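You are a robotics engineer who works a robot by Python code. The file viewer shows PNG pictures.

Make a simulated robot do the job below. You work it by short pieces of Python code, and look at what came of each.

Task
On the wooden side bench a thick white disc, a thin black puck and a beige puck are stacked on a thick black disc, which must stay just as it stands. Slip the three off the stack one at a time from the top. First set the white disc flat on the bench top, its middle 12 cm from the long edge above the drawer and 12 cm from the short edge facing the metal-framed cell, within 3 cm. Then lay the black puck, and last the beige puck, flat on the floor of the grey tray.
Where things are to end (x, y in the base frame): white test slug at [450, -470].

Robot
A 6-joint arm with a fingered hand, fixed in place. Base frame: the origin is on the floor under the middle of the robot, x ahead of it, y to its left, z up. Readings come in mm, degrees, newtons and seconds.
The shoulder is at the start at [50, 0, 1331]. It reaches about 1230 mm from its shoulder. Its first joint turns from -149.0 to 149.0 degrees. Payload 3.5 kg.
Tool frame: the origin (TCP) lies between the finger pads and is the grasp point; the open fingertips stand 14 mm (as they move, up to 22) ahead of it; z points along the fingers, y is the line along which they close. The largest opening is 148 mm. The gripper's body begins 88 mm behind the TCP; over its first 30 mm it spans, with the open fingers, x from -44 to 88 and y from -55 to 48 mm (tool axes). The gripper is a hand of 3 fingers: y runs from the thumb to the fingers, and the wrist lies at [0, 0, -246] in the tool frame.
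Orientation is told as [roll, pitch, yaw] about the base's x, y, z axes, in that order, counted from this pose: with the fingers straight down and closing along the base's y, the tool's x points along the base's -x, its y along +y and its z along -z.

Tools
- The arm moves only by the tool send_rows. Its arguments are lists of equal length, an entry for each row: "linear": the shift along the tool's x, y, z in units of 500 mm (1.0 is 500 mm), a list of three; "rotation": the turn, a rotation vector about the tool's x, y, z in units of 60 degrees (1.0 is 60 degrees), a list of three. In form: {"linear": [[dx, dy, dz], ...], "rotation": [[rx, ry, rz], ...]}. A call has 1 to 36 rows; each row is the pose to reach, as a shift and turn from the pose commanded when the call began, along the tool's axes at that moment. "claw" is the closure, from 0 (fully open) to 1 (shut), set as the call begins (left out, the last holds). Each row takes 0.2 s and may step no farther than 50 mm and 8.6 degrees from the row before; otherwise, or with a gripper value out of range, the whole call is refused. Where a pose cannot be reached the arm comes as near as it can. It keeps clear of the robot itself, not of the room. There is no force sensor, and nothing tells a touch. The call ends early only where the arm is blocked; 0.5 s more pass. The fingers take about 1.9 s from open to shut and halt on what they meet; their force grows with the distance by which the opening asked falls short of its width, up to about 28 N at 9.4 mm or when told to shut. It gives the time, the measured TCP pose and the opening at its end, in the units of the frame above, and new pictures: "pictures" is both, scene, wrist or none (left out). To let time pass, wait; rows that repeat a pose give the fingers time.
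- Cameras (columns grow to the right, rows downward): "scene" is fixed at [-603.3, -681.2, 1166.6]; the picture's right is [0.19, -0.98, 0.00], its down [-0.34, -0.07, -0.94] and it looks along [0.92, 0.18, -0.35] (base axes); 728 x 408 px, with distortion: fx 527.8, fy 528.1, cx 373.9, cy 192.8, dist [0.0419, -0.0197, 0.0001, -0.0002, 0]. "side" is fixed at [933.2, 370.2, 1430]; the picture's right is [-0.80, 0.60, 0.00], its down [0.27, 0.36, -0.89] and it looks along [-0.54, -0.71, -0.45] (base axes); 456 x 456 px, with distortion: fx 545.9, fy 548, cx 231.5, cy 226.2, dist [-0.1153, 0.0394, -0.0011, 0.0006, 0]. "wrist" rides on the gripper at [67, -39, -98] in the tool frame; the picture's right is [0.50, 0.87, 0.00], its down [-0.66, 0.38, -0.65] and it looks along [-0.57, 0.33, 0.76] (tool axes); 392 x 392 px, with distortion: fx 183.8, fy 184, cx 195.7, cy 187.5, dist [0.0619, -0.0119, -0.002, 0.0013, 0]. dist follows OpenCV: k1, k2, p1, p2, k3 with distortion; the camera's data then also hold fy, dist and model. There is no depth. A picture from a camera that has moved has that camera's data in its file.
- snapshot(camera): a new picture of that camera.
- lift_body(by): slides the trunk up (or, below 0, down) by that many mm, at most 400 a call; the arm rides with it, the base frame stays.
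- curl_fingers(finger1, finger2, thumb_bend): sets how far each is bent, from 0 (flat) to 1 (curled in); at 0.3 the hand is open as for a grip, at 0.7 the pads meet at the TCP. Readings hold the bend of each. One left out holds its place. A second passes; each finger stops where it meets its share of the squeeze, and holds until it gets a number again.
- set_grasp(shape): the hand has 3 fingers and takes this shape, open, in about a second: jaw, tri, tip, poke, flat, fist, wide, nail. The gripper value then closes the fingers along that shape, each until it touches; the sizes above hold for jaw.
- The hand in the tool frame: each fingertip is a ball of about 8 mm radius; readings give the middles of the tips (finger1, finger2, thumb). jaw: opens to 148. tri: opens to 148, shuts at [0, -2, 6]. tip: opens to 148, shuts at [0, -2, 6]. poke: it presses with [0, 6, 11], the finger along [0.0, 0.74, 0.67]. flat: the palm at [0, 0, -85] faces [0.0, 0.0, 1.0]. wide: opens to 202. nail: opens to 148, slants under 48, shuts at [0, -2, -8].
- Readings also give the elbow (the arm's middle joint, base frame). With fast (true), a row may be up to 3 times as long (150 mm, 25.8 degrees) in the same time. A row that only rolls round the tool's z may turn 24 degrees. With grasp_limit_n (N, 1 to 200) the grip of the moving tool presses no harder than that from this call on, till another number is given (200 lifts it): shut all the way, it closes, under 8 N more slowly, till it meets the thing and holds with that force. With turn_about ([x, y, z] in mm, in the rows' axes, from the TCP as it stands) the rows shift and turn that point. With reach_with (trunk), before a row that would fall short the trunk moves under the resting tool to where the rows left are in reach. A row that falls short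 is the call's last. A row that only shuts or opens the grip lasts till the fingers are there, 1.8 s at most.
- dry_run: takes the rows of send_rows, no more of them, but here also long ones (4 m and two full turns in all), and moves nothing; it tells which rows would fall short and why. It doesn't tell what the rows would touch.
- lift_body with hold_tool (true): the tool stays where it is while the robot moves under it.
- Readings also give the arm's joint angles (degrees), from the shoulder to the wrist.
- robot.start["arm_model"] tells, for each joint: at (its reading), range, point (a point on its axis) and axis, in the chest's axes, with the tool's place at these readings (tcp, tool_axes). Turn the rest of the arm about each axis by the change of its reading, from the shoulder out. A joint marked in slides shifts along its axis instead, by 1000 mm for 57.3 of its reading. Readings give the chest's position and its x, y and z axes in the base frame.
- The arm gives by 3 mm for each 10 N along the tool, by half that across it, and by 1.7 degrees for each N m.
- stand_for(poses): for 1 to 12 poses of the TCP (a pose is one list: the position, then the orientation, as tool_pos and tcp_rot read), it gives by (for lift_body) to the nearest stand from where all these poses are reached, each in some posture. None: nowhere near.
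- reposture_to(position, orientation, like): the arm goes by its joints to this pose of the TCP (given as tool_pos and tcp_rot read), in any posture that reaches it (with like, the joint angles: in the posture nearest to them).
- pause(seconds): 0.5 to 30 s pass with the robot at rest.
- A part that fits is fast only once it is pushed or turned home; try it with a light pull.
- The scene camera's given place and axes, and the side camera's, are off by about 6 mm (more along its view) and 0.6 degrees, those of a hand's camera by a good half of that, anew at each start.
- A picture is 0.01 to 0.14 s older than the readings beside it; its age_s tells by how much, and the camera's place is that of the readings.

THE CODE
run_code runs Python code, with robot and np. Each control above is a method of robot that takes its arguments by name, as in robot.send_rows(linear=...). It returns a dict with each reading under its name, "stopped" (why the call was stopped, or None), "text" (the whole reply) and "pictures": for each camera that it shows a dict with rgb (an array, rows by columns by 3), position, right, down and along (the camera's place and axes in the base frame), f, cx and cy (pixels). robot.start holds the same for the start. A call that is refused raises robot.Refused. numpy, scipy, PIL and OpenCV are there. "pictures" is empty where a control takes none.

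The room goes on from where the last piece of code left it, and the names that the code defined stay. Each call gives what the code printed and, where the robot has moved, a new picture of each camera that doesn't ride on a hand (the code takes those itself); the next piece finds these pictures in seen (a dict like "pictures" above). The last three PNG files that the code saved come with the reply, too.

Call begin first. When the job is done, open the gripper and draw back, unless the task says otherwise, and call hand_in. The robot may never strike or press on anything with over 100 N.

Request:
begin()

```text
The code runs in /workdir/runs/start0.
time_s: 0.0
tool_pos: [635.4, -370.0, 1085.5]
tcp_rot: [0.0, -0.1, 0.0]
width: 147.8
shape: jaw
bend: [0.3, 0.3, 0.3]
fingertips: [[71.1, 41.4, 6.3], [-70.6, 41.0, 6.1], [0.0, -82.4, 5.2]]
joint angles: [32.3, 0.0, 7.4, 7.1, 0.1, -89.9, -122.4]
elbow: [547.2, -319.8, 1331.3]
trunk travel left (down, up): [-846.0, 124.0]
chest position: [0.3, -0.1, 1330.4]
chest axes: [[1.0, -0.0004, 0.0], [0.0004, 1.0, 0.0], [0.0, 0.0, 1.0]]
at 0 s; pictures: scene, side
```

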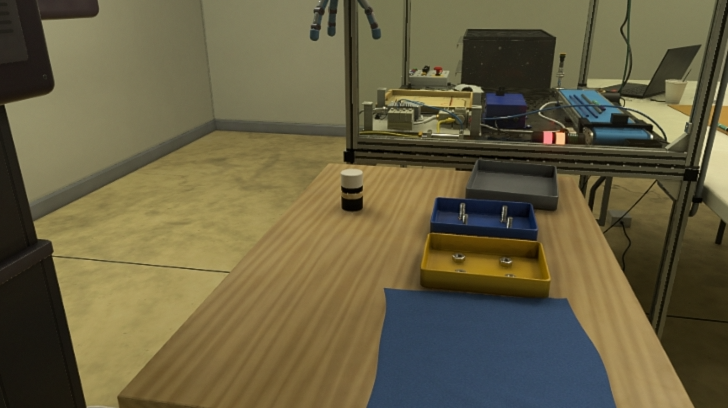

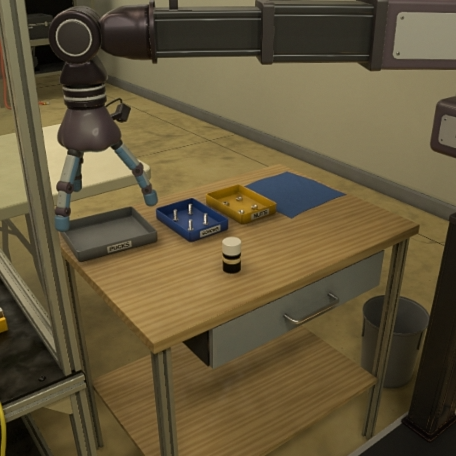

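```python
import numpy as np, cv2
from PIL import Image
s=robot.start
for k,v in s.items():
    if k!='pictures': print(k,':',v)
for c,p in s['pictures'].items():
    print(c,{k:v for k,v in p.items() if k!='rgb'})
def save(rgb,name,box=None,sc=2):
    im=Image.fromarray(np.asarray(rgb).astype(np.uint8))
    if box: im=im.crop(box)
    im=im.resize((int(im.width*sc),int(im.height*sc)),Image.BICUBIC)
    im.save(name)
save(s['pictures']['scene']['rgb'],'a.png',(280,130,620,320),4)
save(s['pictures']['side']['rgb'],'b.png',(40,150,440,400),3)
w=robot.snapshot(camera='wrist')
print(w['text'])
print({k:v for k,v in w['pictures']['wrist'].items() if k!='rgb'})
save(w['pictures']['wrist']['rgb'],'c.png',None,2.5)
```

```text
stopped : None
text : time_s: 0.0
tool_pos: [635.4, -370.0, 1085.5]
tcp_rot: [0.0, -0.1, 0.0]
width: 147.8
shape: jaw
bend: [0.3, 0.3, 0.3]
fingertips: [[71.1, 41.4, 6.3], [-70.6, 41.0, 6.1], [0.0, -82.4, 5.2]]
joint angles: [32.3, 0.0, 7.4, 7.1, 0.1, -89.9, -122.4]
elbow: [547.2, -319.8, 1331.3]
trunk travel left (down, up): [-846.0, 124.0]
chest position: [0.3, -0.1, 1330.4]
chest axes: [[1.0, -0.0004, 0.0], [0.0004, 1.0, 0.0], [0.0, 0.0, 1.0]]
time_s : 0.0
tool_pos : [635.4, -370.0, 1085.5]
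tcp_rot : [0.0, -0.1, 0.0]
width : 147.8
shape : jaw
bend : [0.3, 0.3, 0.3]
fingertips : [[71.1, 41.4, 6.3], [-70.6, 41.0, 6.1], [0.0, -82.4, 5.2]]
joint angles : [32.3, 0.0, 7.4, 7.1, 0.1, -89.9, -122.4]
elbow : [547.2, -319.8, 1331.3]
trunk travel left (down, up) : [-846.0, 124.0]
chest position : [0.3, -0.1, 1330.4]
chest axes : [[1.0, -0.0004, 0.0], [0.0004, 1.0, 0.0], [0.0, 0.0, 1.0]]
arm_model : {'at': [32.35, 0.0, 7.35, 7.12, 0.07, -89.94, -122.35], 'range': [[-147.0, 147.0], [0.0, 0.0], [0.0, 16.0], [0.0, 16.0], [-164.0, 164.0], [-115.0, 115.0], [-172.0, 172.0]], 'point': [[50.0, 0.0, -109.9], [50.0, 0.0, 0.1], [428.8, -239.9, 0.1], [550.6, -317.0, 0.1], [550.6, -317.0, 0.1], [635.1, -370.5, 0.1], [635.2, -370.5, -64.9]], 'axis': [[0.0, 0.0, -1.0], [0.0, 0.0, 0.0], [0.8448, -0.5351, 0.0], [0.8448, -0.5351, 0.0], [0.8448, -0.5351, 0.0], [-0.5351, -0.8448, -0.0012], [0.0015, 0.0004, -1.0]], 'slides': [False, False, True, True, False, False, False], 'tcp': [635.5, -370.4, -245.6], 'tool_axes': [[-1.0, -0.0001, -0.0015], [-0.0001, 1.0, 0.0004], [0.0015, 0.0004, -1.0]]}
scene {'position': array([-603.3, -681.2, 1166.6]), 'right': array([ 0.193 , -0.9812,  0.    ]), 'down': array([-0.3394, -0.0668, -0.9383]), 'along': array([ 0.9206,  0.1811, -0.3459]), 'f': 527.8, 'cx': 373.9, 'cy': 192.8, 'fy': 528.1, 'dist': array([ 0.0419, -0.0197,  0.0001, -0.0002,  0.    ]), 'model': 'radial', 'age_s': 0.096}
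wrist {'position': array([ 567.2, -408.9, 1183.4]), 'right': array([-4.998e-01,  8.661e-01,  2.000e-04]), 'down': array([0.6546, 0.3776, 0.6548]), 'along': array([ 0.5671,  0.3275, -0.7557]), 'f': 183.8, 'cx': 195.7, 'cy': 187.5, 'fy': 184.0, 'dist': array([ 0.0619, -0.0119, -0.002 ,  0.0013,  0.    ]), 'model': 'radial', 'age_s': 0.104}
side {'position': array([ 933.2,  370.2, 1430. ]), 'right': array([-0.7975,  0.6034,  0.    ]), 'down': array([ 0.273 ,  0.3608, -0.8918]), 'along': array([-0.5381, -0.7112, -0.4524]), 'f': 545.9, 'cx': 231.5, 'cy': 226.2, 'fy': 548.0, 'dist': array([-0.1153,  0.0394, -0.0011,  0.0006,  0.    ]), 'model': 'radial', 'age_s': 0.098}
taken
{'position': array([ 567.2, -408.9, 1183.4]), 'right': array([-4.998e-01,  8.661e-01,  2.000e-04]), 'down': array([0.6546, 0.3776, 0.6548]), 'along': array([ 0.5671,  0.3275, -0.7557]), 'f': 183.8, 'cx': 195.7, 'cy': 187.5, 'fy': 184.0, 'dist': array([ 0.0619, -0.0119, -0.002 ,  0.0013,  0.    ]), 'model': 'radial', 'age_s': 0.104}
at 0 s; pictures: a.png, b.png, c.png
```

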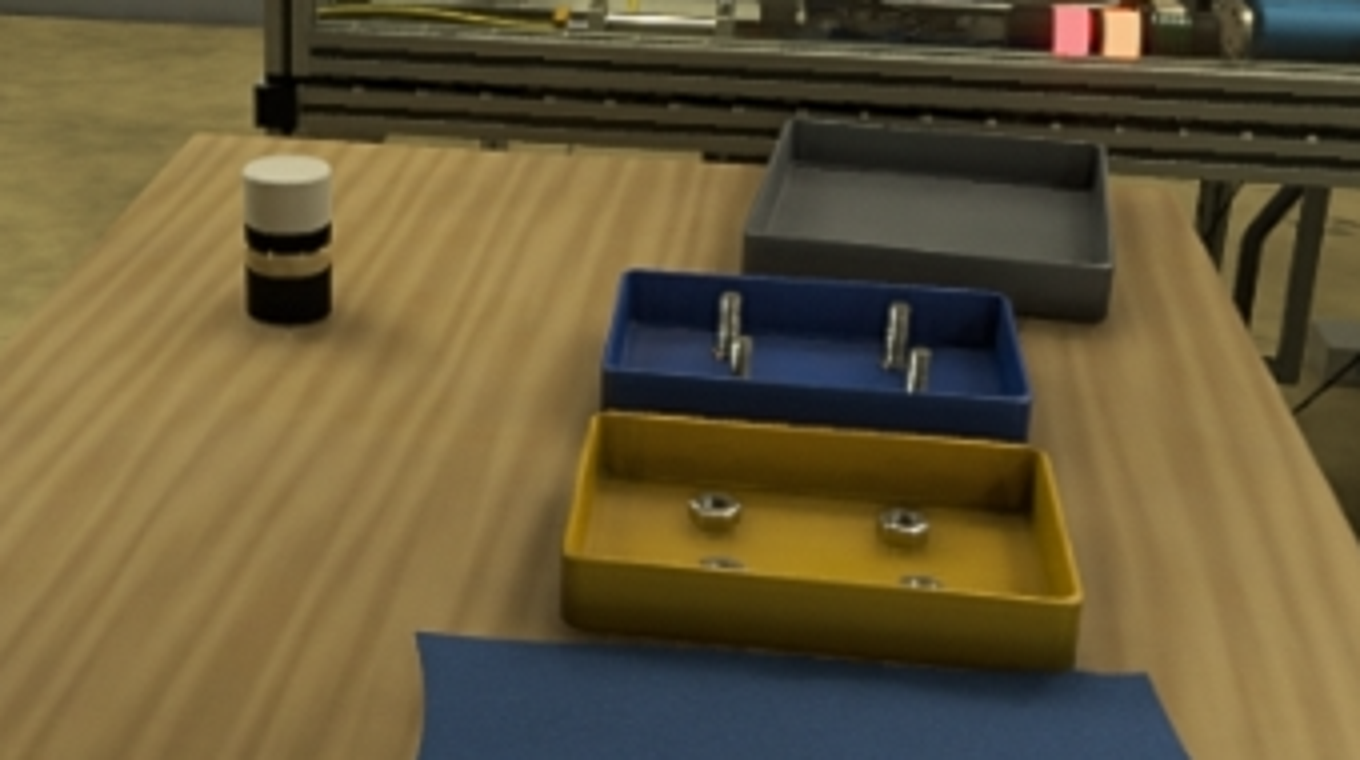

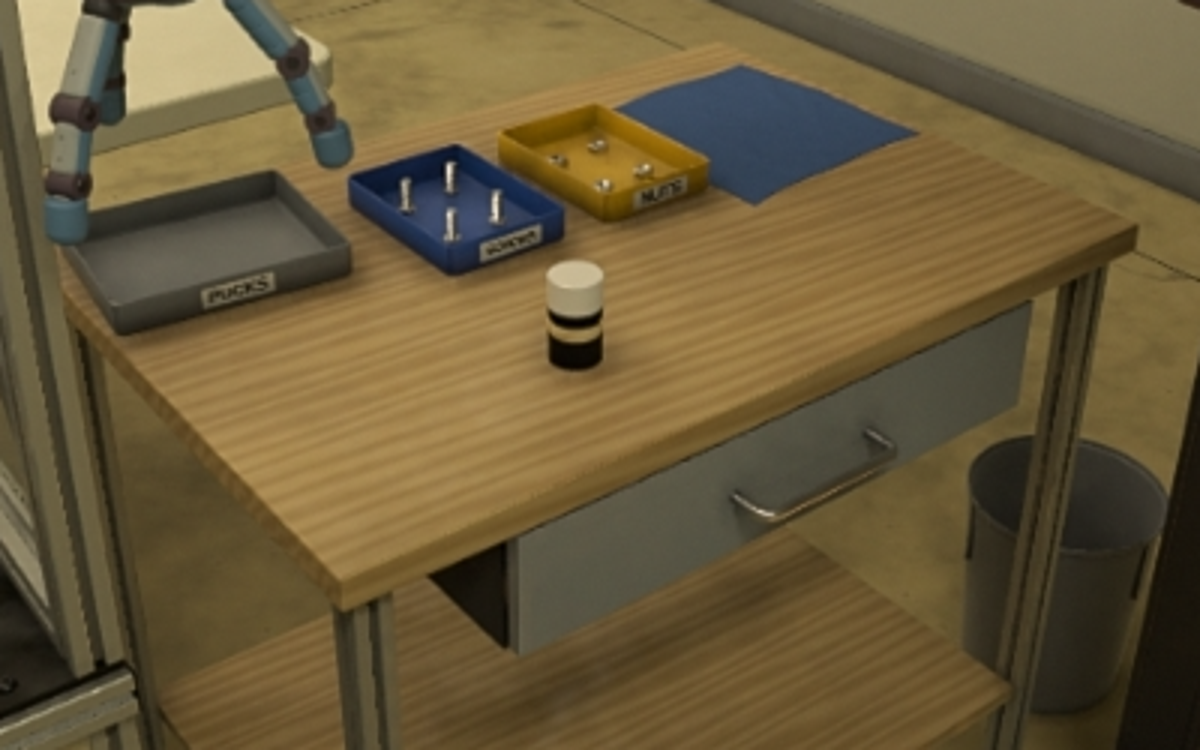

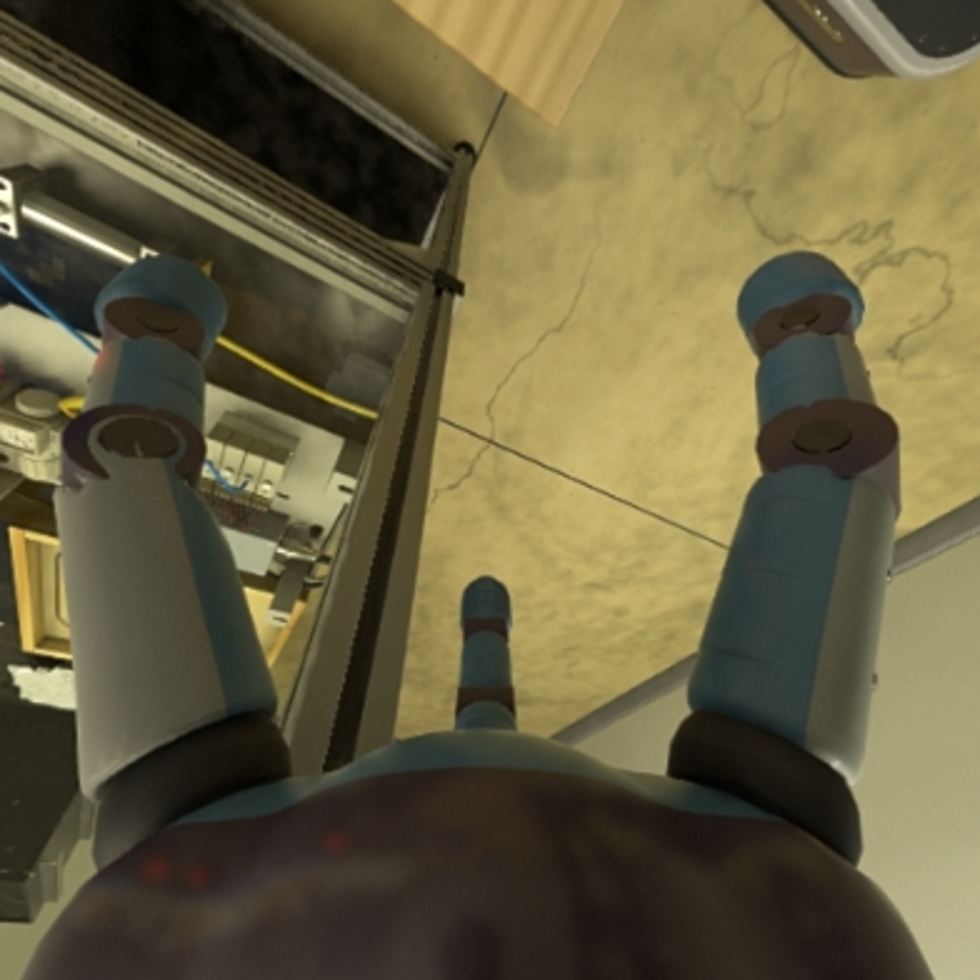

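```python
def Kd(p):
    K=np.array([[p['f'],0,p['cx']],[0,p.get('fy',p['f']),p['cy']],[0,0,1.]])
    return K,np.array(p.get('dist',np.zeros(5)),float)
def Rc(p): return np.array([p['right'],p['down'],p['along']],float)
def ray(p,uv):
    K,d=Kd(p)
    n=cv2.undistortPoints(np.array([[uv]],float),K,d)[0,0]
    v=Rc(p).T@np.array([n[0],n[1],1.]); return np.array(p['position'],float),v/np.linalg.norm(v)
def proj(p,X):
    K,d=Kd(p); X=np.atleast_2d(np.array(X,float))
    Xc=(X-np.array(p['position']))@Rc(p).T
    return cv2.projectPoints(Xc,np.zeros(3),np.zeros(3),K,d)[0][:,0]
def onz(p,uv,z):
    o,v=ray(p,uv); return o+v*(z-o[2])/v[2]
def tri(obs):
    A=np.zeros((3,3));b=np.zeros(3);rs=[]
    for p,uv in obs:
        o,v=ray(p,uv);M=np.eye(3)-np.outer(v,v);A+=M;b+=M@o;rs.append((o,M))
    X=np.linalg.solve(A,b)
    return X,[round(float(np.linalg.norm(M@(X-o))),1) for o,M in rs]
np.set_printoptions(precision=1,suppress=True)
S0=s['pictures']['scene'];D0=s['pictures']['side'];W0=w['pictures']['wrist']
a=lambda x,y:(280+x/4-.5,130+y/4-.5)
b=lambda x,y:(40+x/3-.5,150+y/3-.5)
print('top',tri([(S0,a(287,170)),(D0,b(575,275))]))
print('corner',tri([(S0,a(195,135)),(D0,b(342,583))]))
print('corner w',tri([(S0,a(195,135)),(D0,b(342,583)),(W0,(556/2.5,126/2.5))]))
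print('corner2',tri([(S0,(118,398)),(D0,b(1137,226))]))
print('tray',tri([(S0,a(795,117)),(D0,b(120,305))]))
print('tray',tri([(S0,a(745,232)),(D0,b(350,243))]))
print('tray',tri([(S0,a(1111,265)),(D0,b(275,170))]))
save(s['pictures']['scene']['rgb'],'a.png',(325,160,385,220),14)
save(s['pictures']['side']['rgb'],'b.png',(205,225,265,285),14)
```

```text
top (array([ 304.6, -460.6,  864.4]), [1.1, 1.1])
corner (array([ 574. , -338.3,  793.2]), [1.3, 1.3])
corner w (array([ 573.3, -344.5,  791.1]), [7.0, 1.6, 8.1])
corner2 (array([-229. , -346.2,  788.3]), [0.1, 0.1])
tray (array([ 564. , -690.4,  825.7]), [1.2, 1.2])
tray (array([ 373. , -670.6,  824.7]), [1.3, 1.3])
tray (array([ 355.1, -835.3,  824.9]), [0.2, 0.2])
at 0 s; pictures: a.png, b.png
```

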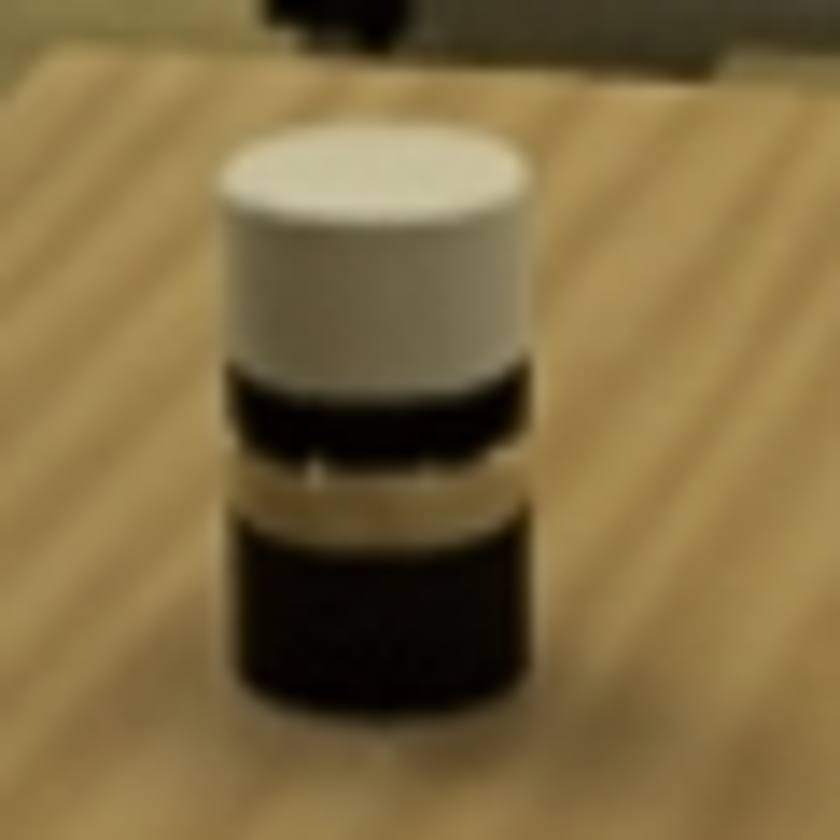

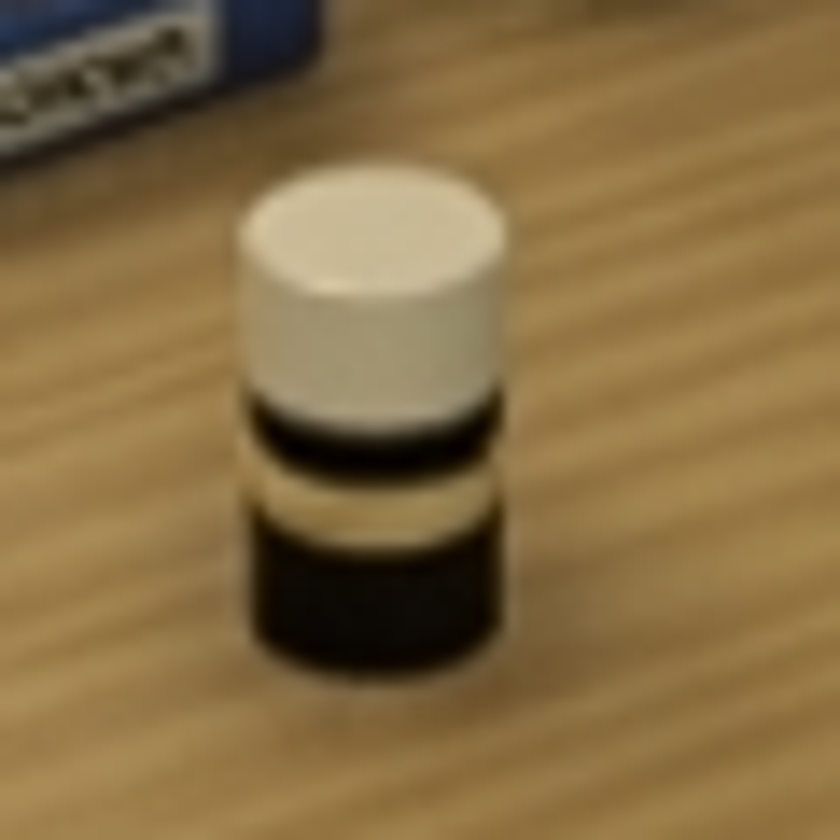

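```python
from scipy.spatial.transform import Rotation as Rot
R0=np.diag([-1.,1,-1])
def Rof(rpy): return Rot.from_euler('xyz',rpy,degrees=True).as_matrix()@R0
last={'r':s}
cmd={'p':np.array(s['tool_pos'],float),'R':Rof(s['tcp_rot'])}
def brief(r):
    print('t',r.get('time_s'),'pos',r['tool_pos'],'rot',r['tcp_rot'],'w',r['width'],'stop',r['stopped'],'chest',r['chest position'][2],'tips',r['fingertips'])
def rows_to(p,R,step=30,astep=6,p0=None,Rs=None):
    p0=cmd['p'] if p0 is None else p0; Rs=cmd['R'] if Rs is None else Rs
    d=Rs.T@(np.array(p,float)-p0); rv=Rot.from_matrix(Rs.T@R).as_rotvec(degrees=True)
    n=max(1,int(np.ceil(max(np.linalg.norm(d)/step,np.linalg.norm(rv)/astep))))
    return [list(d*(i+1)/n/500) for i in range(n)],[list(rv*(i+1)/n/60) for i in range(n)]
def move(p,rpy=None,step=30,astep=6,hold=0,**kw):
    R=cmd['R'] if rpy is None else Rof(rpy)
    L,A=rows_to(p,R,step,astep)
    L+= [L[-1]]*hold; A+=[A[-1]]*hold
    assert len(L)<=36,len(L)
    r=robot.send_rows(linear=L,rotation=A,**kw)
    last['r']=r
    if r['stopped']:
        print(r['text']); cmd['p']=np.array(r['tool_pos'],float);cmd['R']=Rof(r['tcp_rot'])
    else:
        cmd['p']=np.array(p,float);cmd['R']=R
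    brief(r); return r
def dry(p,rpy=None):
    R=cmd['R'] if rpy is None else Rof(rpy)
    L,A=rows_to(p,R)
    r=robot.dry_run(linear=L,rotation=A); print(r['text'])
def snap(c): return robot.snapshot(camera=c)['pictures'][c]
dry([305,-461,1085],[0,0,0])
dry([305,-461,1000],[0,0,0])
dry([305,-461,850],[0,0,0])
r=move([400,-461,1085],[0,0,0])
print(r['text'])
W1=snap('wrist');save(W1['rgb'],'c.png',None,2.5)
```

```text
every row is in reach
fingertips at the last pose, as now bent (base frame): [[234.0, -420.0, 1078.0], [376.0, -420.0, 1078.0], [305.0, -543.0, 1078.0]]
would fall short: row 1, 2, 3, 4, 5, 6, 7, 8, 9, 10, 11, 12 (row 1: the arm can't take that pose from this posture; short by 20.0 mm and 0.0 degrees; no clear posture reaches the last pose from here; with reach_with the robot looks for a place from which the rows are in reach)
fingertips at the last pose, as now bent (base frame): [[234.0, -420.0, 993.0], [376.0, -420.0, 993.0], [305.0, -543.0, 993.0]]
would fall short: row 1, 2, 3, 4, 5, 6, 7, 8, 9, 10, 11, 12, 13, 14 (row 1: the arm can't take that pose from this posture; short by 28.0 mm and 0.0 degrees; no clear posture reaches the last pose from here; with reach_with the robot looks for a place from which the rows are in reach)
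fingertips at the last pose, as now bent (base frame): [[234.0, -420.0, 843.0], [376.0, -420.0, 843.0], [305.0, -543.0, 843.0]]
t 2.4 pos [399.9, -462.1, 1084.8] rot [0.1, -0.2, 0.0] w 147.8 stop None chest 1330.4 tips [[71.1, 41.4, 6.3], [-70.6, 41.0, 6.1], [0.0, -82.4, 5.2]]
time_s: 2.4
tool_pos: [399.9, -462.1, 1084.8]
tcp_rot: [0.1, -0.2, 0.0]
width: 147.8
shape: jaw
bend: [0.3, 0.3, 0.3]
fingertips: [[71.1, 41.4, 6.3], [-70.6, 41.0, 6.1], [0.0, -82.4, 5.2]]
joint angles: [53.0, 0.0, 4.1, 3.9, 0.2, -89.9, -143.0]
elbow: [338.0, -384.4, 1332.9]
joints allow a turn about the tool's z of: [310.0, -30.0]
trunk travel left (down, up): [-846.0, 124.0]
chest position: [0.4, -0.1, 1330.4]
chest axes: [[1.0, 0.0, 0.0], [0.0, 1.0, 0.0], [0.0, 0.0, 1.0]]
at 2 s; pictures: scene, side, c.png
```

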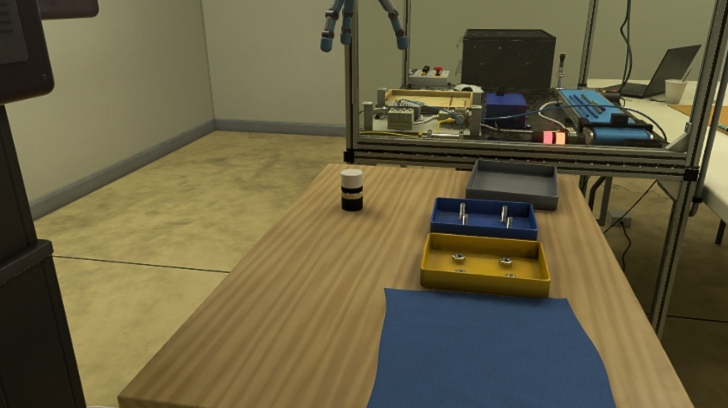

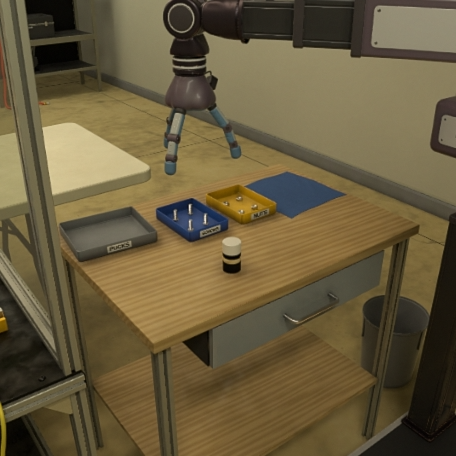

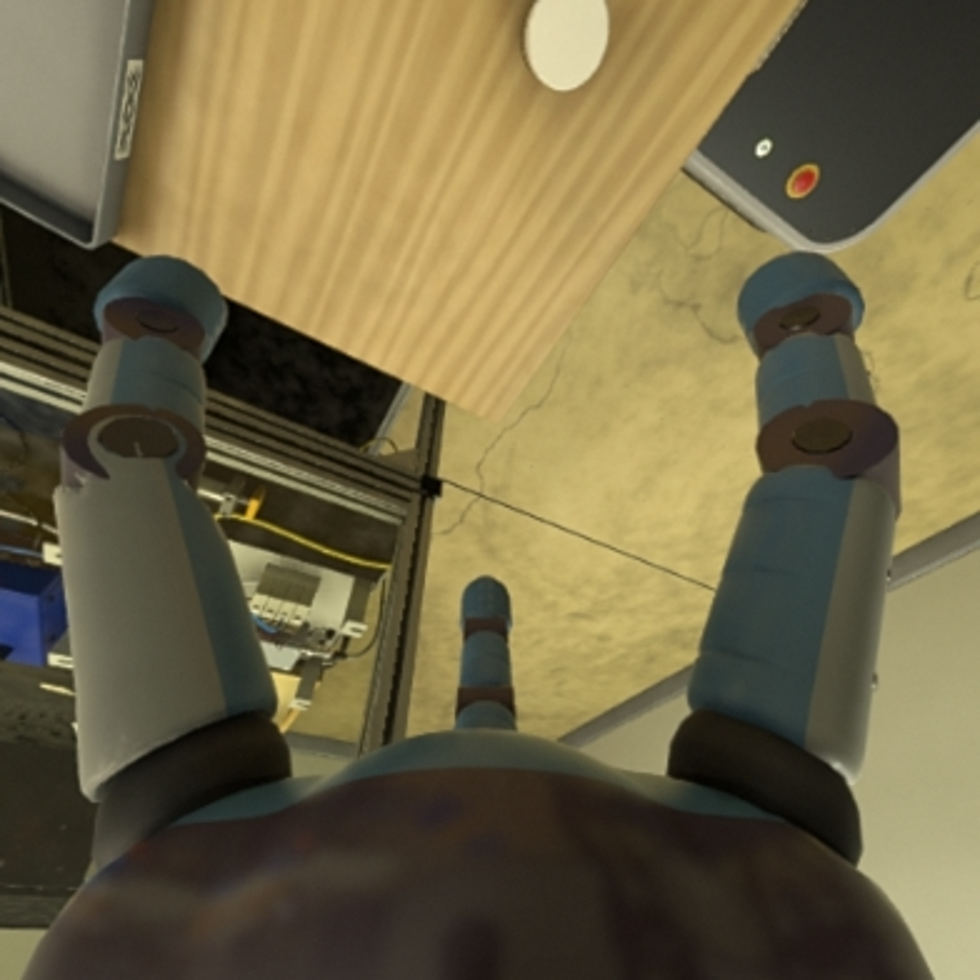

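```python
def lift(by,**kw):
    r=robot.lift_body(by=by,**kw); last['r']=r
    cmd['p']=cmd['p']+np.array([0,0,by]); brief(r); return r
views=[]
def grab(tag,cams=('wrist',)):
    d={'tag':tag,'r':last['r']}
    for c in cams: d[c]=snap(c)
    views.append(d); return d
v=grab('400 high',('wrist','scene','side'))
move([305,-461,1085],[0,0,0])
v=grab('305 high',('wrist','scene','side'));save(v['wrist']['rgb'],'a.png',None,2.5)
r=lift(-120)
print(r['text'])
v=grab('305 965',('wrist','scene','side'));save(v['wrist']['rgb'],'b.png',None,2.5)
dry([305,-461,955]);dry([305,-461,935])
```

```text
t 3.8 pos [304.7, -461.1, 1085.2] rot [0.0, -0.1, 0.0] w 147.8 stop None chest 1330.4 tips [[71.1, 41.4, 6.3], [-70.6, 41.0, 6.1], [0.0, -82.4, 5.2]]
t 5.5 pos [305.9, -461.1, 964.7] rot [0.0, -0.1, 0.0] w 147.8 stop None chest 1210.2 tips [[71.1, 41.4, 6.3], [-70.6, 41.0, 6.1], [0.0, -82.4, 5.2]]
time_s: 5.5
tool_pos: [305.9, -461.1, 964.7]
tcp_rot: [0.0, -0.1, 0.0]
width: 147.8
shape: jaw
bend: [0.3, 0.3, 0.3]
fingertips: [[71.1, 41.4, 6.3], [-70.6, 41.0, 6.1], [0.0, -82.4, 5.2]]
joint angles: [61.1, 0.0, 2.6, 2.4, 0.1, -90.0, -151.1]
elbow: [260.2, -374.3, 1210.4]
trunk travel left (down, up): [-726.0, 244.0]
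chest position: [-0.7, -1.3, 1210.2]
chest axes: [[1.0, 0.0, 0.0001], [0.0, 1.0, 0.0001], [-0.0001, -0.0001, 1.0]]
would fall short: row 1 (row 1: the arm can't take that pose from this posture; short by 10.0 mm and 0.0 degrees; no clear posture reaches the last pose from here; with reach_with the robot looks for a place from which the rows are in reach)
fingertips at the last pose, as now bent (base frame): [[234.0, -421.0, 949.0], [376.0, -421.0, 949.0], [305.0, -544.0, 949.0]]
would fall short: row 1 (row 1: the arm can't take that pose from this posture; short by 30.0 mm and 0.0 degrees; no clear posture reaches the last pose from here; with reach_with the robot looks for a place from which the rows are in reach)
fingertips at the last pose, as now bent (base frame): [[234.0, -421.0, 929.0], [376.0, -421.0, 929.0], [305.0, -544.0, 929.0]]
at 6 s; pictures: scene, side, a.png, b.png
```

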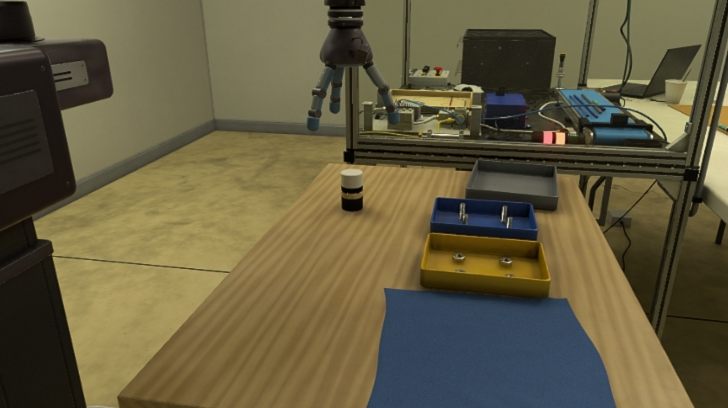

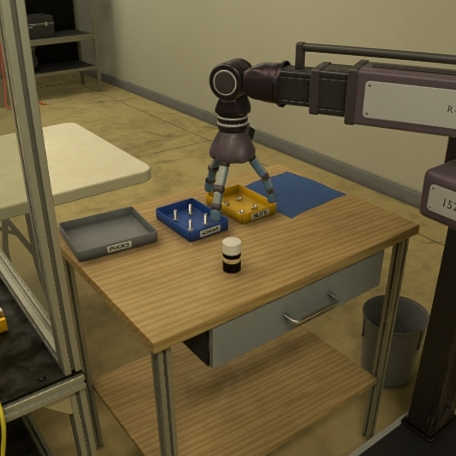

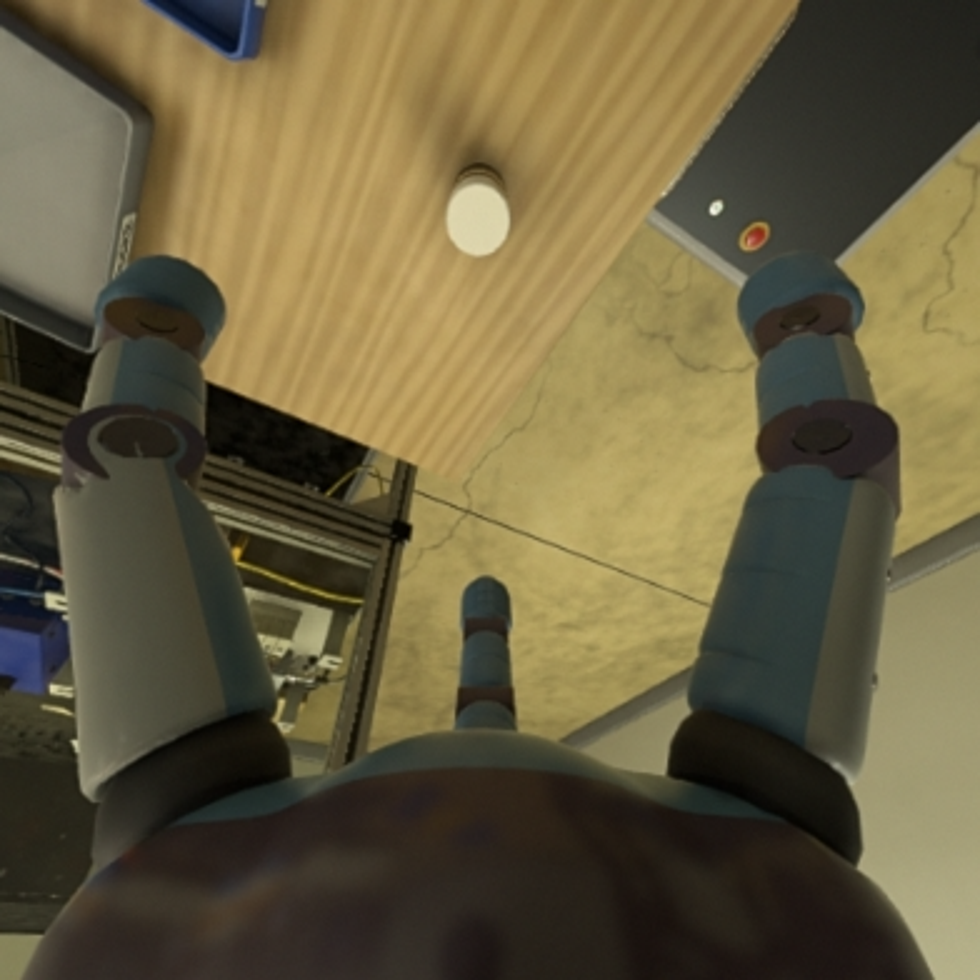

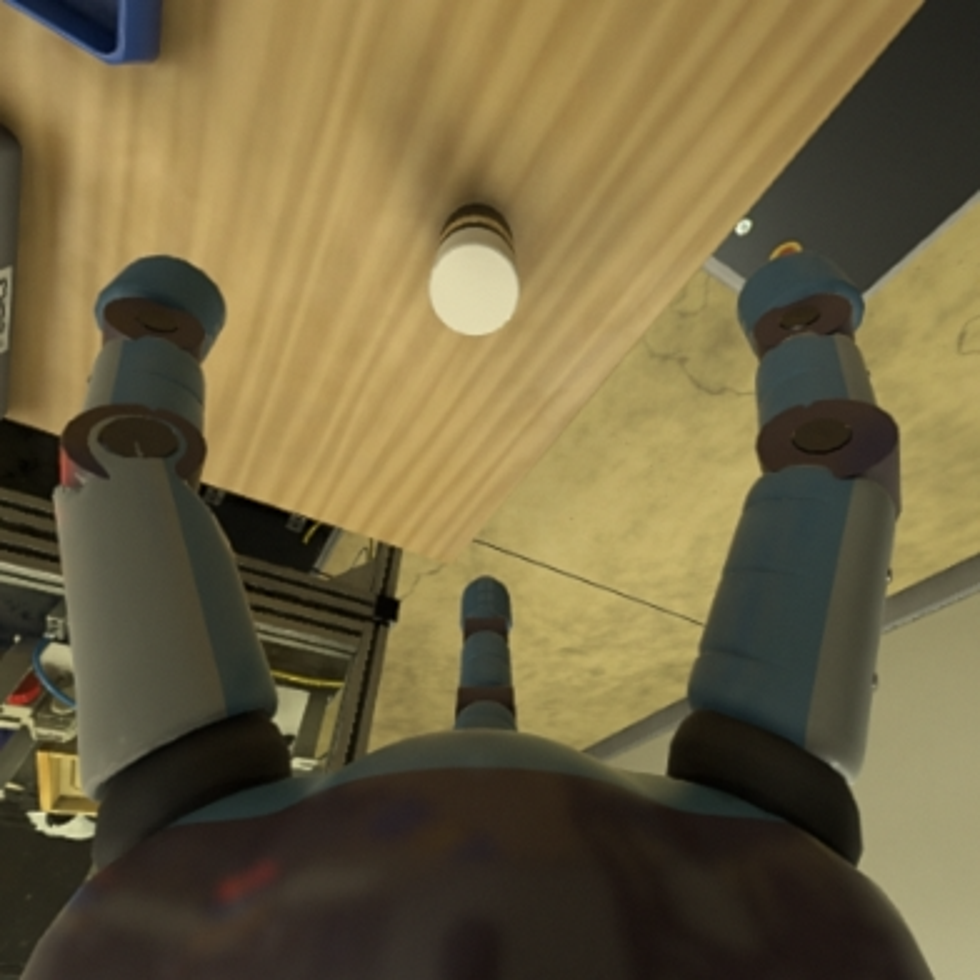

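```python
def claw(c,n=1,**kw):
    r=robot.send_rows(linear=[[0,0,0]]*n,rotation=[[0,0,0]]*n,claw=c,**kw); last['r']=r; brief(r); return r
ims=[]
for c in (0.3,0.5,0.6,0.7,0.8):
    r=claw(c,3); print(c,r['bend'])
    if c in(0.5,0.7):
        v=grab('claw%.1f'%c,('wrist','scene','side'))
save(views[-1]['wrist']['rgb'],'a.png',None,2.5)
save(views[-1]['scene']['rgb'],'b.png',(290,20,410,220),5)
save(views[-1]['side']['rgb'],'c.png',(172,90,292,290),5)
```

```text
t 7.8 pos [305.8, -461.1, 965.2] rot [0.0, -0.1, 0.0] w 101.0 stop None chest 1210.6 tips [[51.7, 29.5, 5.8], [-51.6, 30.6, 5.9], [0.5, -58.5, 6.3]]
0.3 [0.42, 0.42, 0.44]
t 9.2 pos [305.8, -461.1, 965.2] rot [0.0, -0.1, 0.0] w 72.2 stop None chest 1210.6 tips [[37.8, 21.8, 6.1], [-38.5, 21.8, 6.5], [0.9, -44.8, 5.9]]
0.5 [0.5, 0.5, 0.5]
t 10.3 pos [305.8, -461.1, 965.2] rot [0.0, -0.1, 0.0] w 59.6 stop None chest 1210.6 tips [[32.0, 18.7, 6.0], [-32.2, 17.8, 5.2], [0.2, -38.5, 5.7]]
0.6 [0.54, 0.54, 0.54]
t 11.8 pos [305.8, -461.1, 965.2] rot [0.0, -0.1, 0.0] w 43.4 stop None chest 1210.6 tips [[26.4, 14.7, 6.0], [-25.9, 15.3, 5.9], [0.8, -30.1, 5.8]]
0.7 [0.58, 0.58, 0.58]
t 13.3 pos [305.8, -461.1, 965.2] rot [0.0, -0.1, 0.0] w 28.7 stop None chest 1210.6 tips [[18.9, 11.7, 5.7], [-19.6, 10.9, 6.3], [0.2, -22.0, 5.9]]
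0.8 [0.62, 0.62, 0.62]
at 13 s; pictures: scene, side, a.png, b.png, c.png
```

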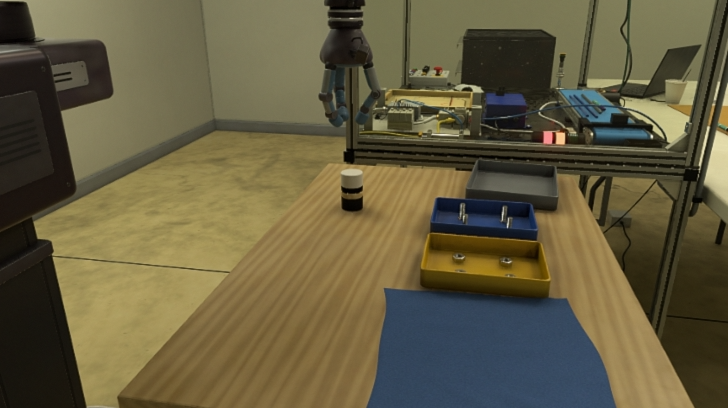

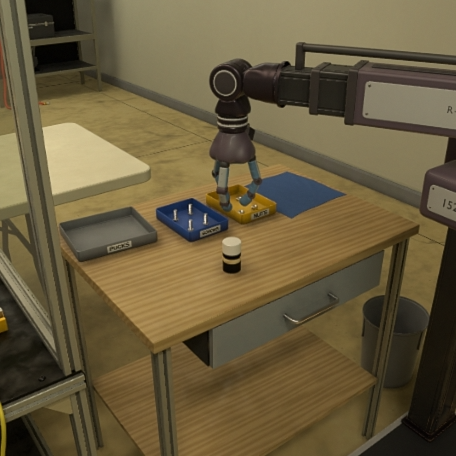

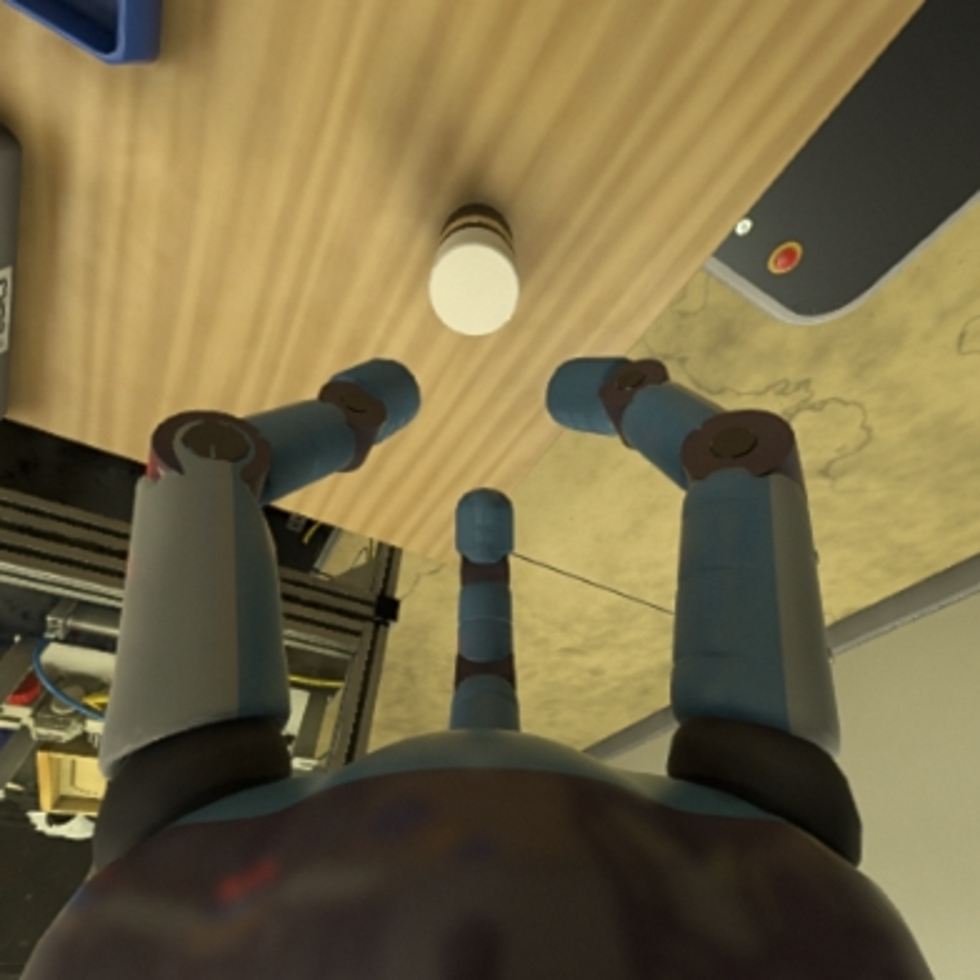

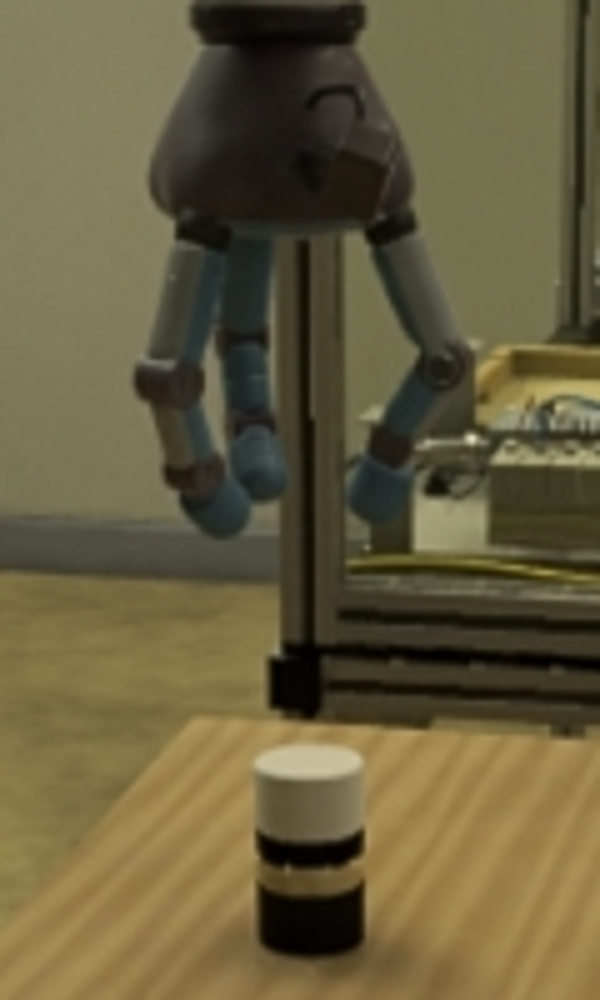

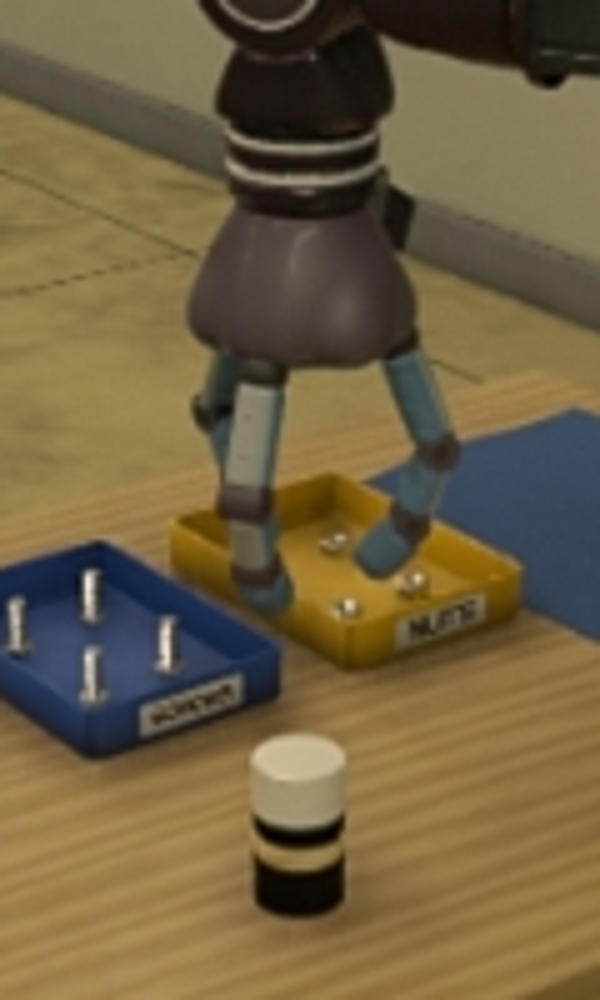

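```python
claw(0.0,3)
for yaw in (-60,-120,-180,-240,-300):
    move([305,-461,cmd['p'][2]],[0,0,yaw],astep=8,hold=1)
    v=grab('yaw%d'%yaw,('wrist','scene','side'))
ims=[np.asarray(v['wrist']['rgb']) for v in views[-5:]]
ims.append(np.zeros_like(ims[0]))
save(np.vstack([np.hstack(ims[:3]),np.hstack(ims[3:])]),'a.png',None,1.3)
print(cmd['p'])
```

```text
t 15.6 pos [305.8, -461.1, 965.2] rot [0.0, -0.1, 0.0] w 147.2 stop None chest 1210.6 tips [[71.4, 40.9, 5.7], [-71.8, 41.4, 5.2], [0.2, -81.6, 6.5]]
t 17.6 pos [306.4, -461.0, 965.2] rot [0.0, -0.2, -60.1] w 147.2 stop None chest 1210.6 tips [[71.4, 40.9, 5.7], [-71.8, 41.4, 5.2], [0.2, -81.6, 6.5]]
t 19.7 pos [306.2, -461.0, 965.2] rot [-0.1, -0.2, -119.9] w 147.2 stop None chest 1210.6 tips [[71.4, 40.9, 5.7], [-71.8, 41.4, 5.2], [0.2, -81.6, 6.5]]
t 21.8 pos [305.8, -461.0, 965.2] rot [-0.1, -0.2, -179.9] w 147.2 stop None chest 1210.6 tips [[71.4, 40.9, 5.7], [-71.8, 41.4, 5.2], [0.2, -81.6, 6.5]]
t 23.9 pos [306.0, -460.7, 965.1] rot [0.1, -0.1, 120.1] w 147.2 stop None chest 1210.6 tips [[71.4, 40.9, 5.7], [-71.8, 41.4, 5.2], [0.2, -81.6, 6.5]]
t 26.0 pos [305.0, -462.5, 964.5] rot [0.0, -0.1, 60.1] w 147.2 stop None chest 1210.6 tips [[71.4, 40.9, 5.7], [-71.8, 41.4, 5.2], [0.2, -81.6, 6.5]]
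[ 305. -461.  965.]
at 26 s; pictures: scene, side, a.png
```

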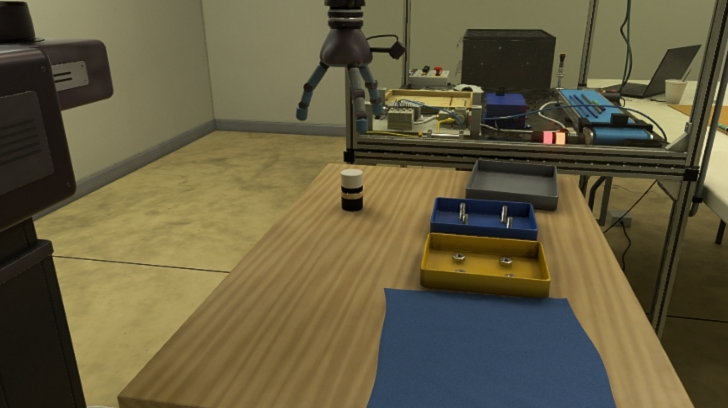

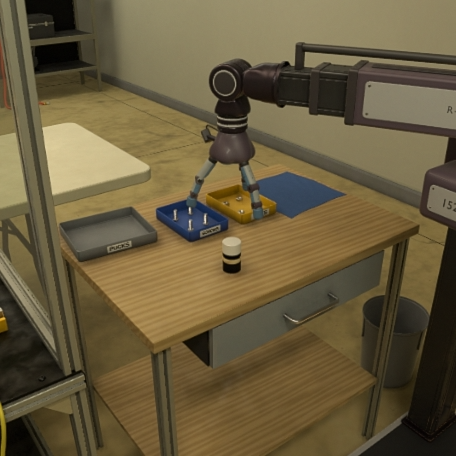

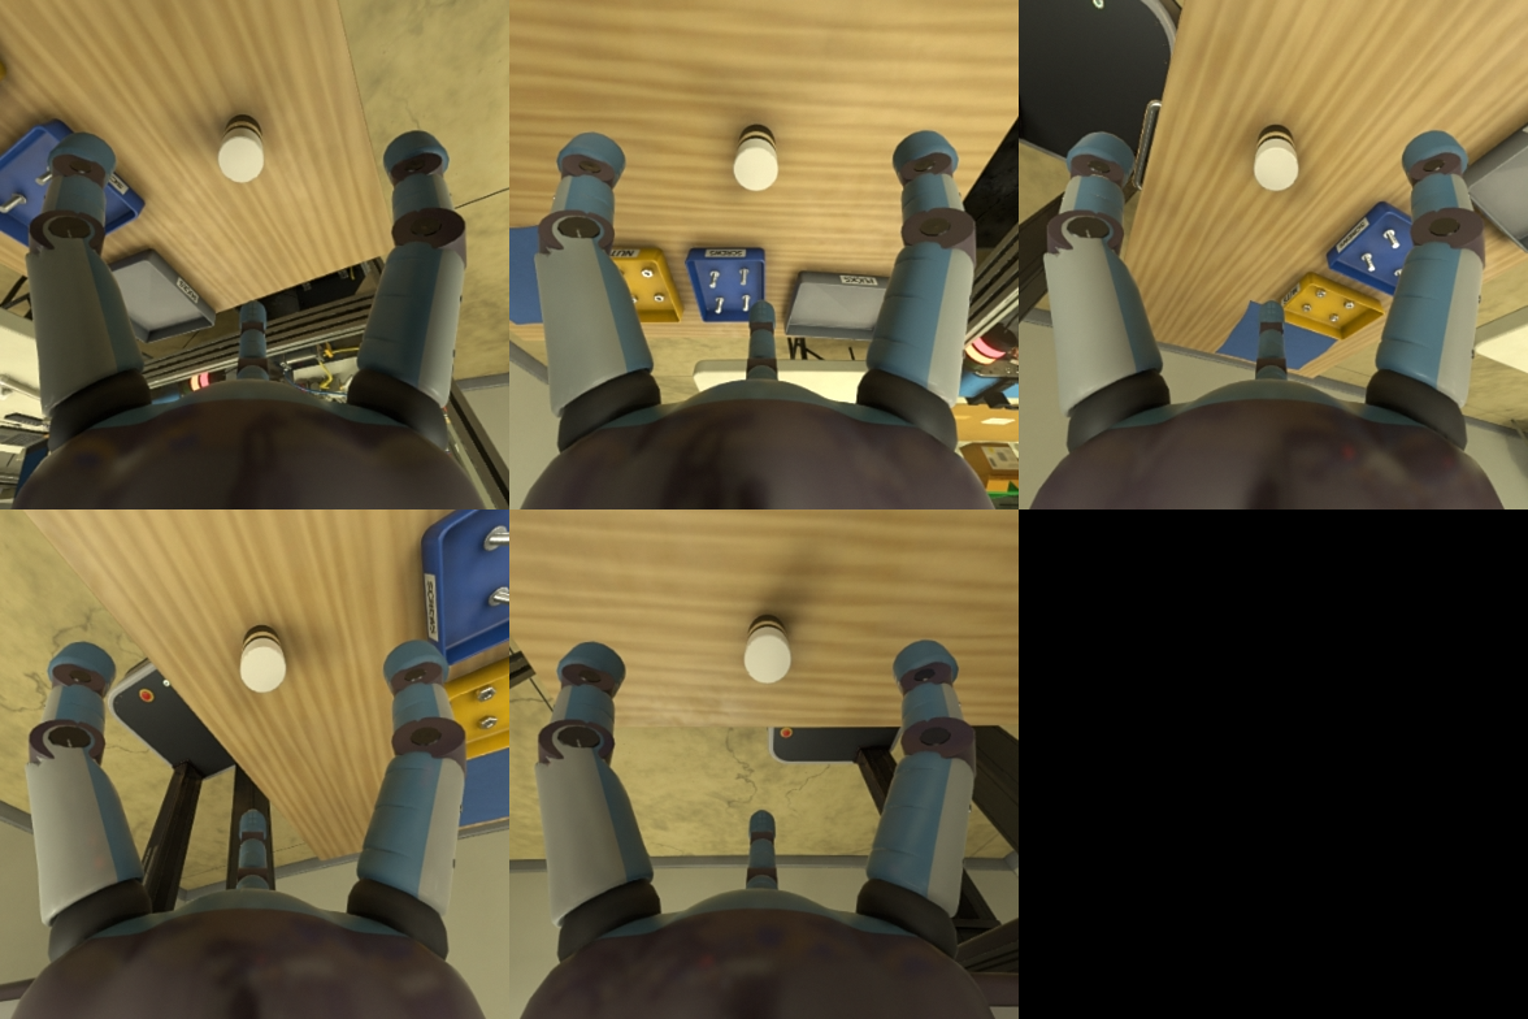

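```python
lift(-55)
z=cmd['p'][2]
n0=len(views)
for (x,y,yaw) in [(300,-468,-300),(300,-468,-240),(300,-468,-180),(300,-468,-120),(300,-400,-120),(300,-468,-60),(300,-468,0),(240,-505,0),(350,-440,0)]:
    move([x,y,z],[0,0,yaw],astep=8,hold=1)
    v=grab('low %d %d %d'%(x,y,yaw),('wrist','scene','side'))
ims=[np.asarray(v['wrist']['rgb']) for v in views[n0:]]
save(np.vstack([np.hstack(ims[:3]),np.hstack(ims[3:6]),np.hstack(ims[6:])]),'a.png',None,1.2)
```

```text
t 27.2 pos [305.0, -461.4, 909.5] rot [0.1, -0.1, 60.2] w 147.2 stop None chest 1154.3 tips [[71.4, 40.9, 5.7], [-71.8, 41.4, 5.2], [0.2, -81.6, 6.5]]
t 27.9 pos [300.8, -467.8, 911.0] rot [0.0, -0.1, 60.1] w 147.2 stop None chest 1154.5 tips [[71.4, 40.9, 5.7], [-71.8, 41.4, 5.2], [0.2, -81.6, 6.5]]
t 30.0 pos [300.5, -468.0, 910.2] rot [0.1, -0.2, 120.0] w 147.2 stop None chest 1154.5 tips [[71.4, 40.9, 5.7], [-71.8, 41.4, 5.2], [0.2, -81.6, 6.5]]
t 32.1 pos [301.0, -468.0, 910.2] rot [0.3, -0.2, -179.9] w 147.2 stop None chest 1154.5 tips [[71.4, 40.9, 5.7], [-71.8, 41.4, 5.2], [0.2, -81.6, 6.5]]
t 34.2 pos [299.6, -469.3, 909.5] rot [0.2, 0.0, -120.0] w 147.2 stop None chest 1154.5 tips [[71.4, 40.9, 5.7], [-71.8, 41.4, 5.2], [0.2, -81.6, 6.5]]
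t 35.4 pos [299.8, -401.6, 909.7] rot [0.0, 0.1, -120.2] w 147.2 stop None chest 1154.5 tips [[71.4, 40.9, 5.7], [-71.8, 41.4, 5.2], [0.2, -81.6, 6.5]]
t 37.6 pos [300.1, -469.2, 909.2] rot [0.1, 0.0, -59.9] w 147.2 stop None chest 1154.5 tips [[71.4, 40.9, 5.7], [-71.8, 41.4, 5.2], [0.2, -81.6, 6.5]]
t 39.7 pos [299.5, -468.8, 908.4] rot [0.2, 0.1, 0.1] w 147.2 stop None chest 1154.5 tips [[71.4, 40.9, 5.7], [-71.8, 41.4, 5.2], [0.2, -81.6, 6.5]]
t 40.8 pos [240.1, -504.7, 909.9] rot [0.3, 0.0, 0.0] w 147.2 stop None chest 1154.5 tips [[71.4, 40.9, 5.7], [-71.8, 41.4, 5.2], [0.2, -81.6, 6.5]]
t 42.2 pos [351.2, -441.8, 909.8] rot [0.1, 0.3, -0.1] w 147.2 stop None chest 1154.5 tips [[71.4, 40.9, 5.7], [-71.8, 41.4, 5.2], [0.2, -81.6, 6.5]]
at 42 s; pictures: scene, side, a.png
```

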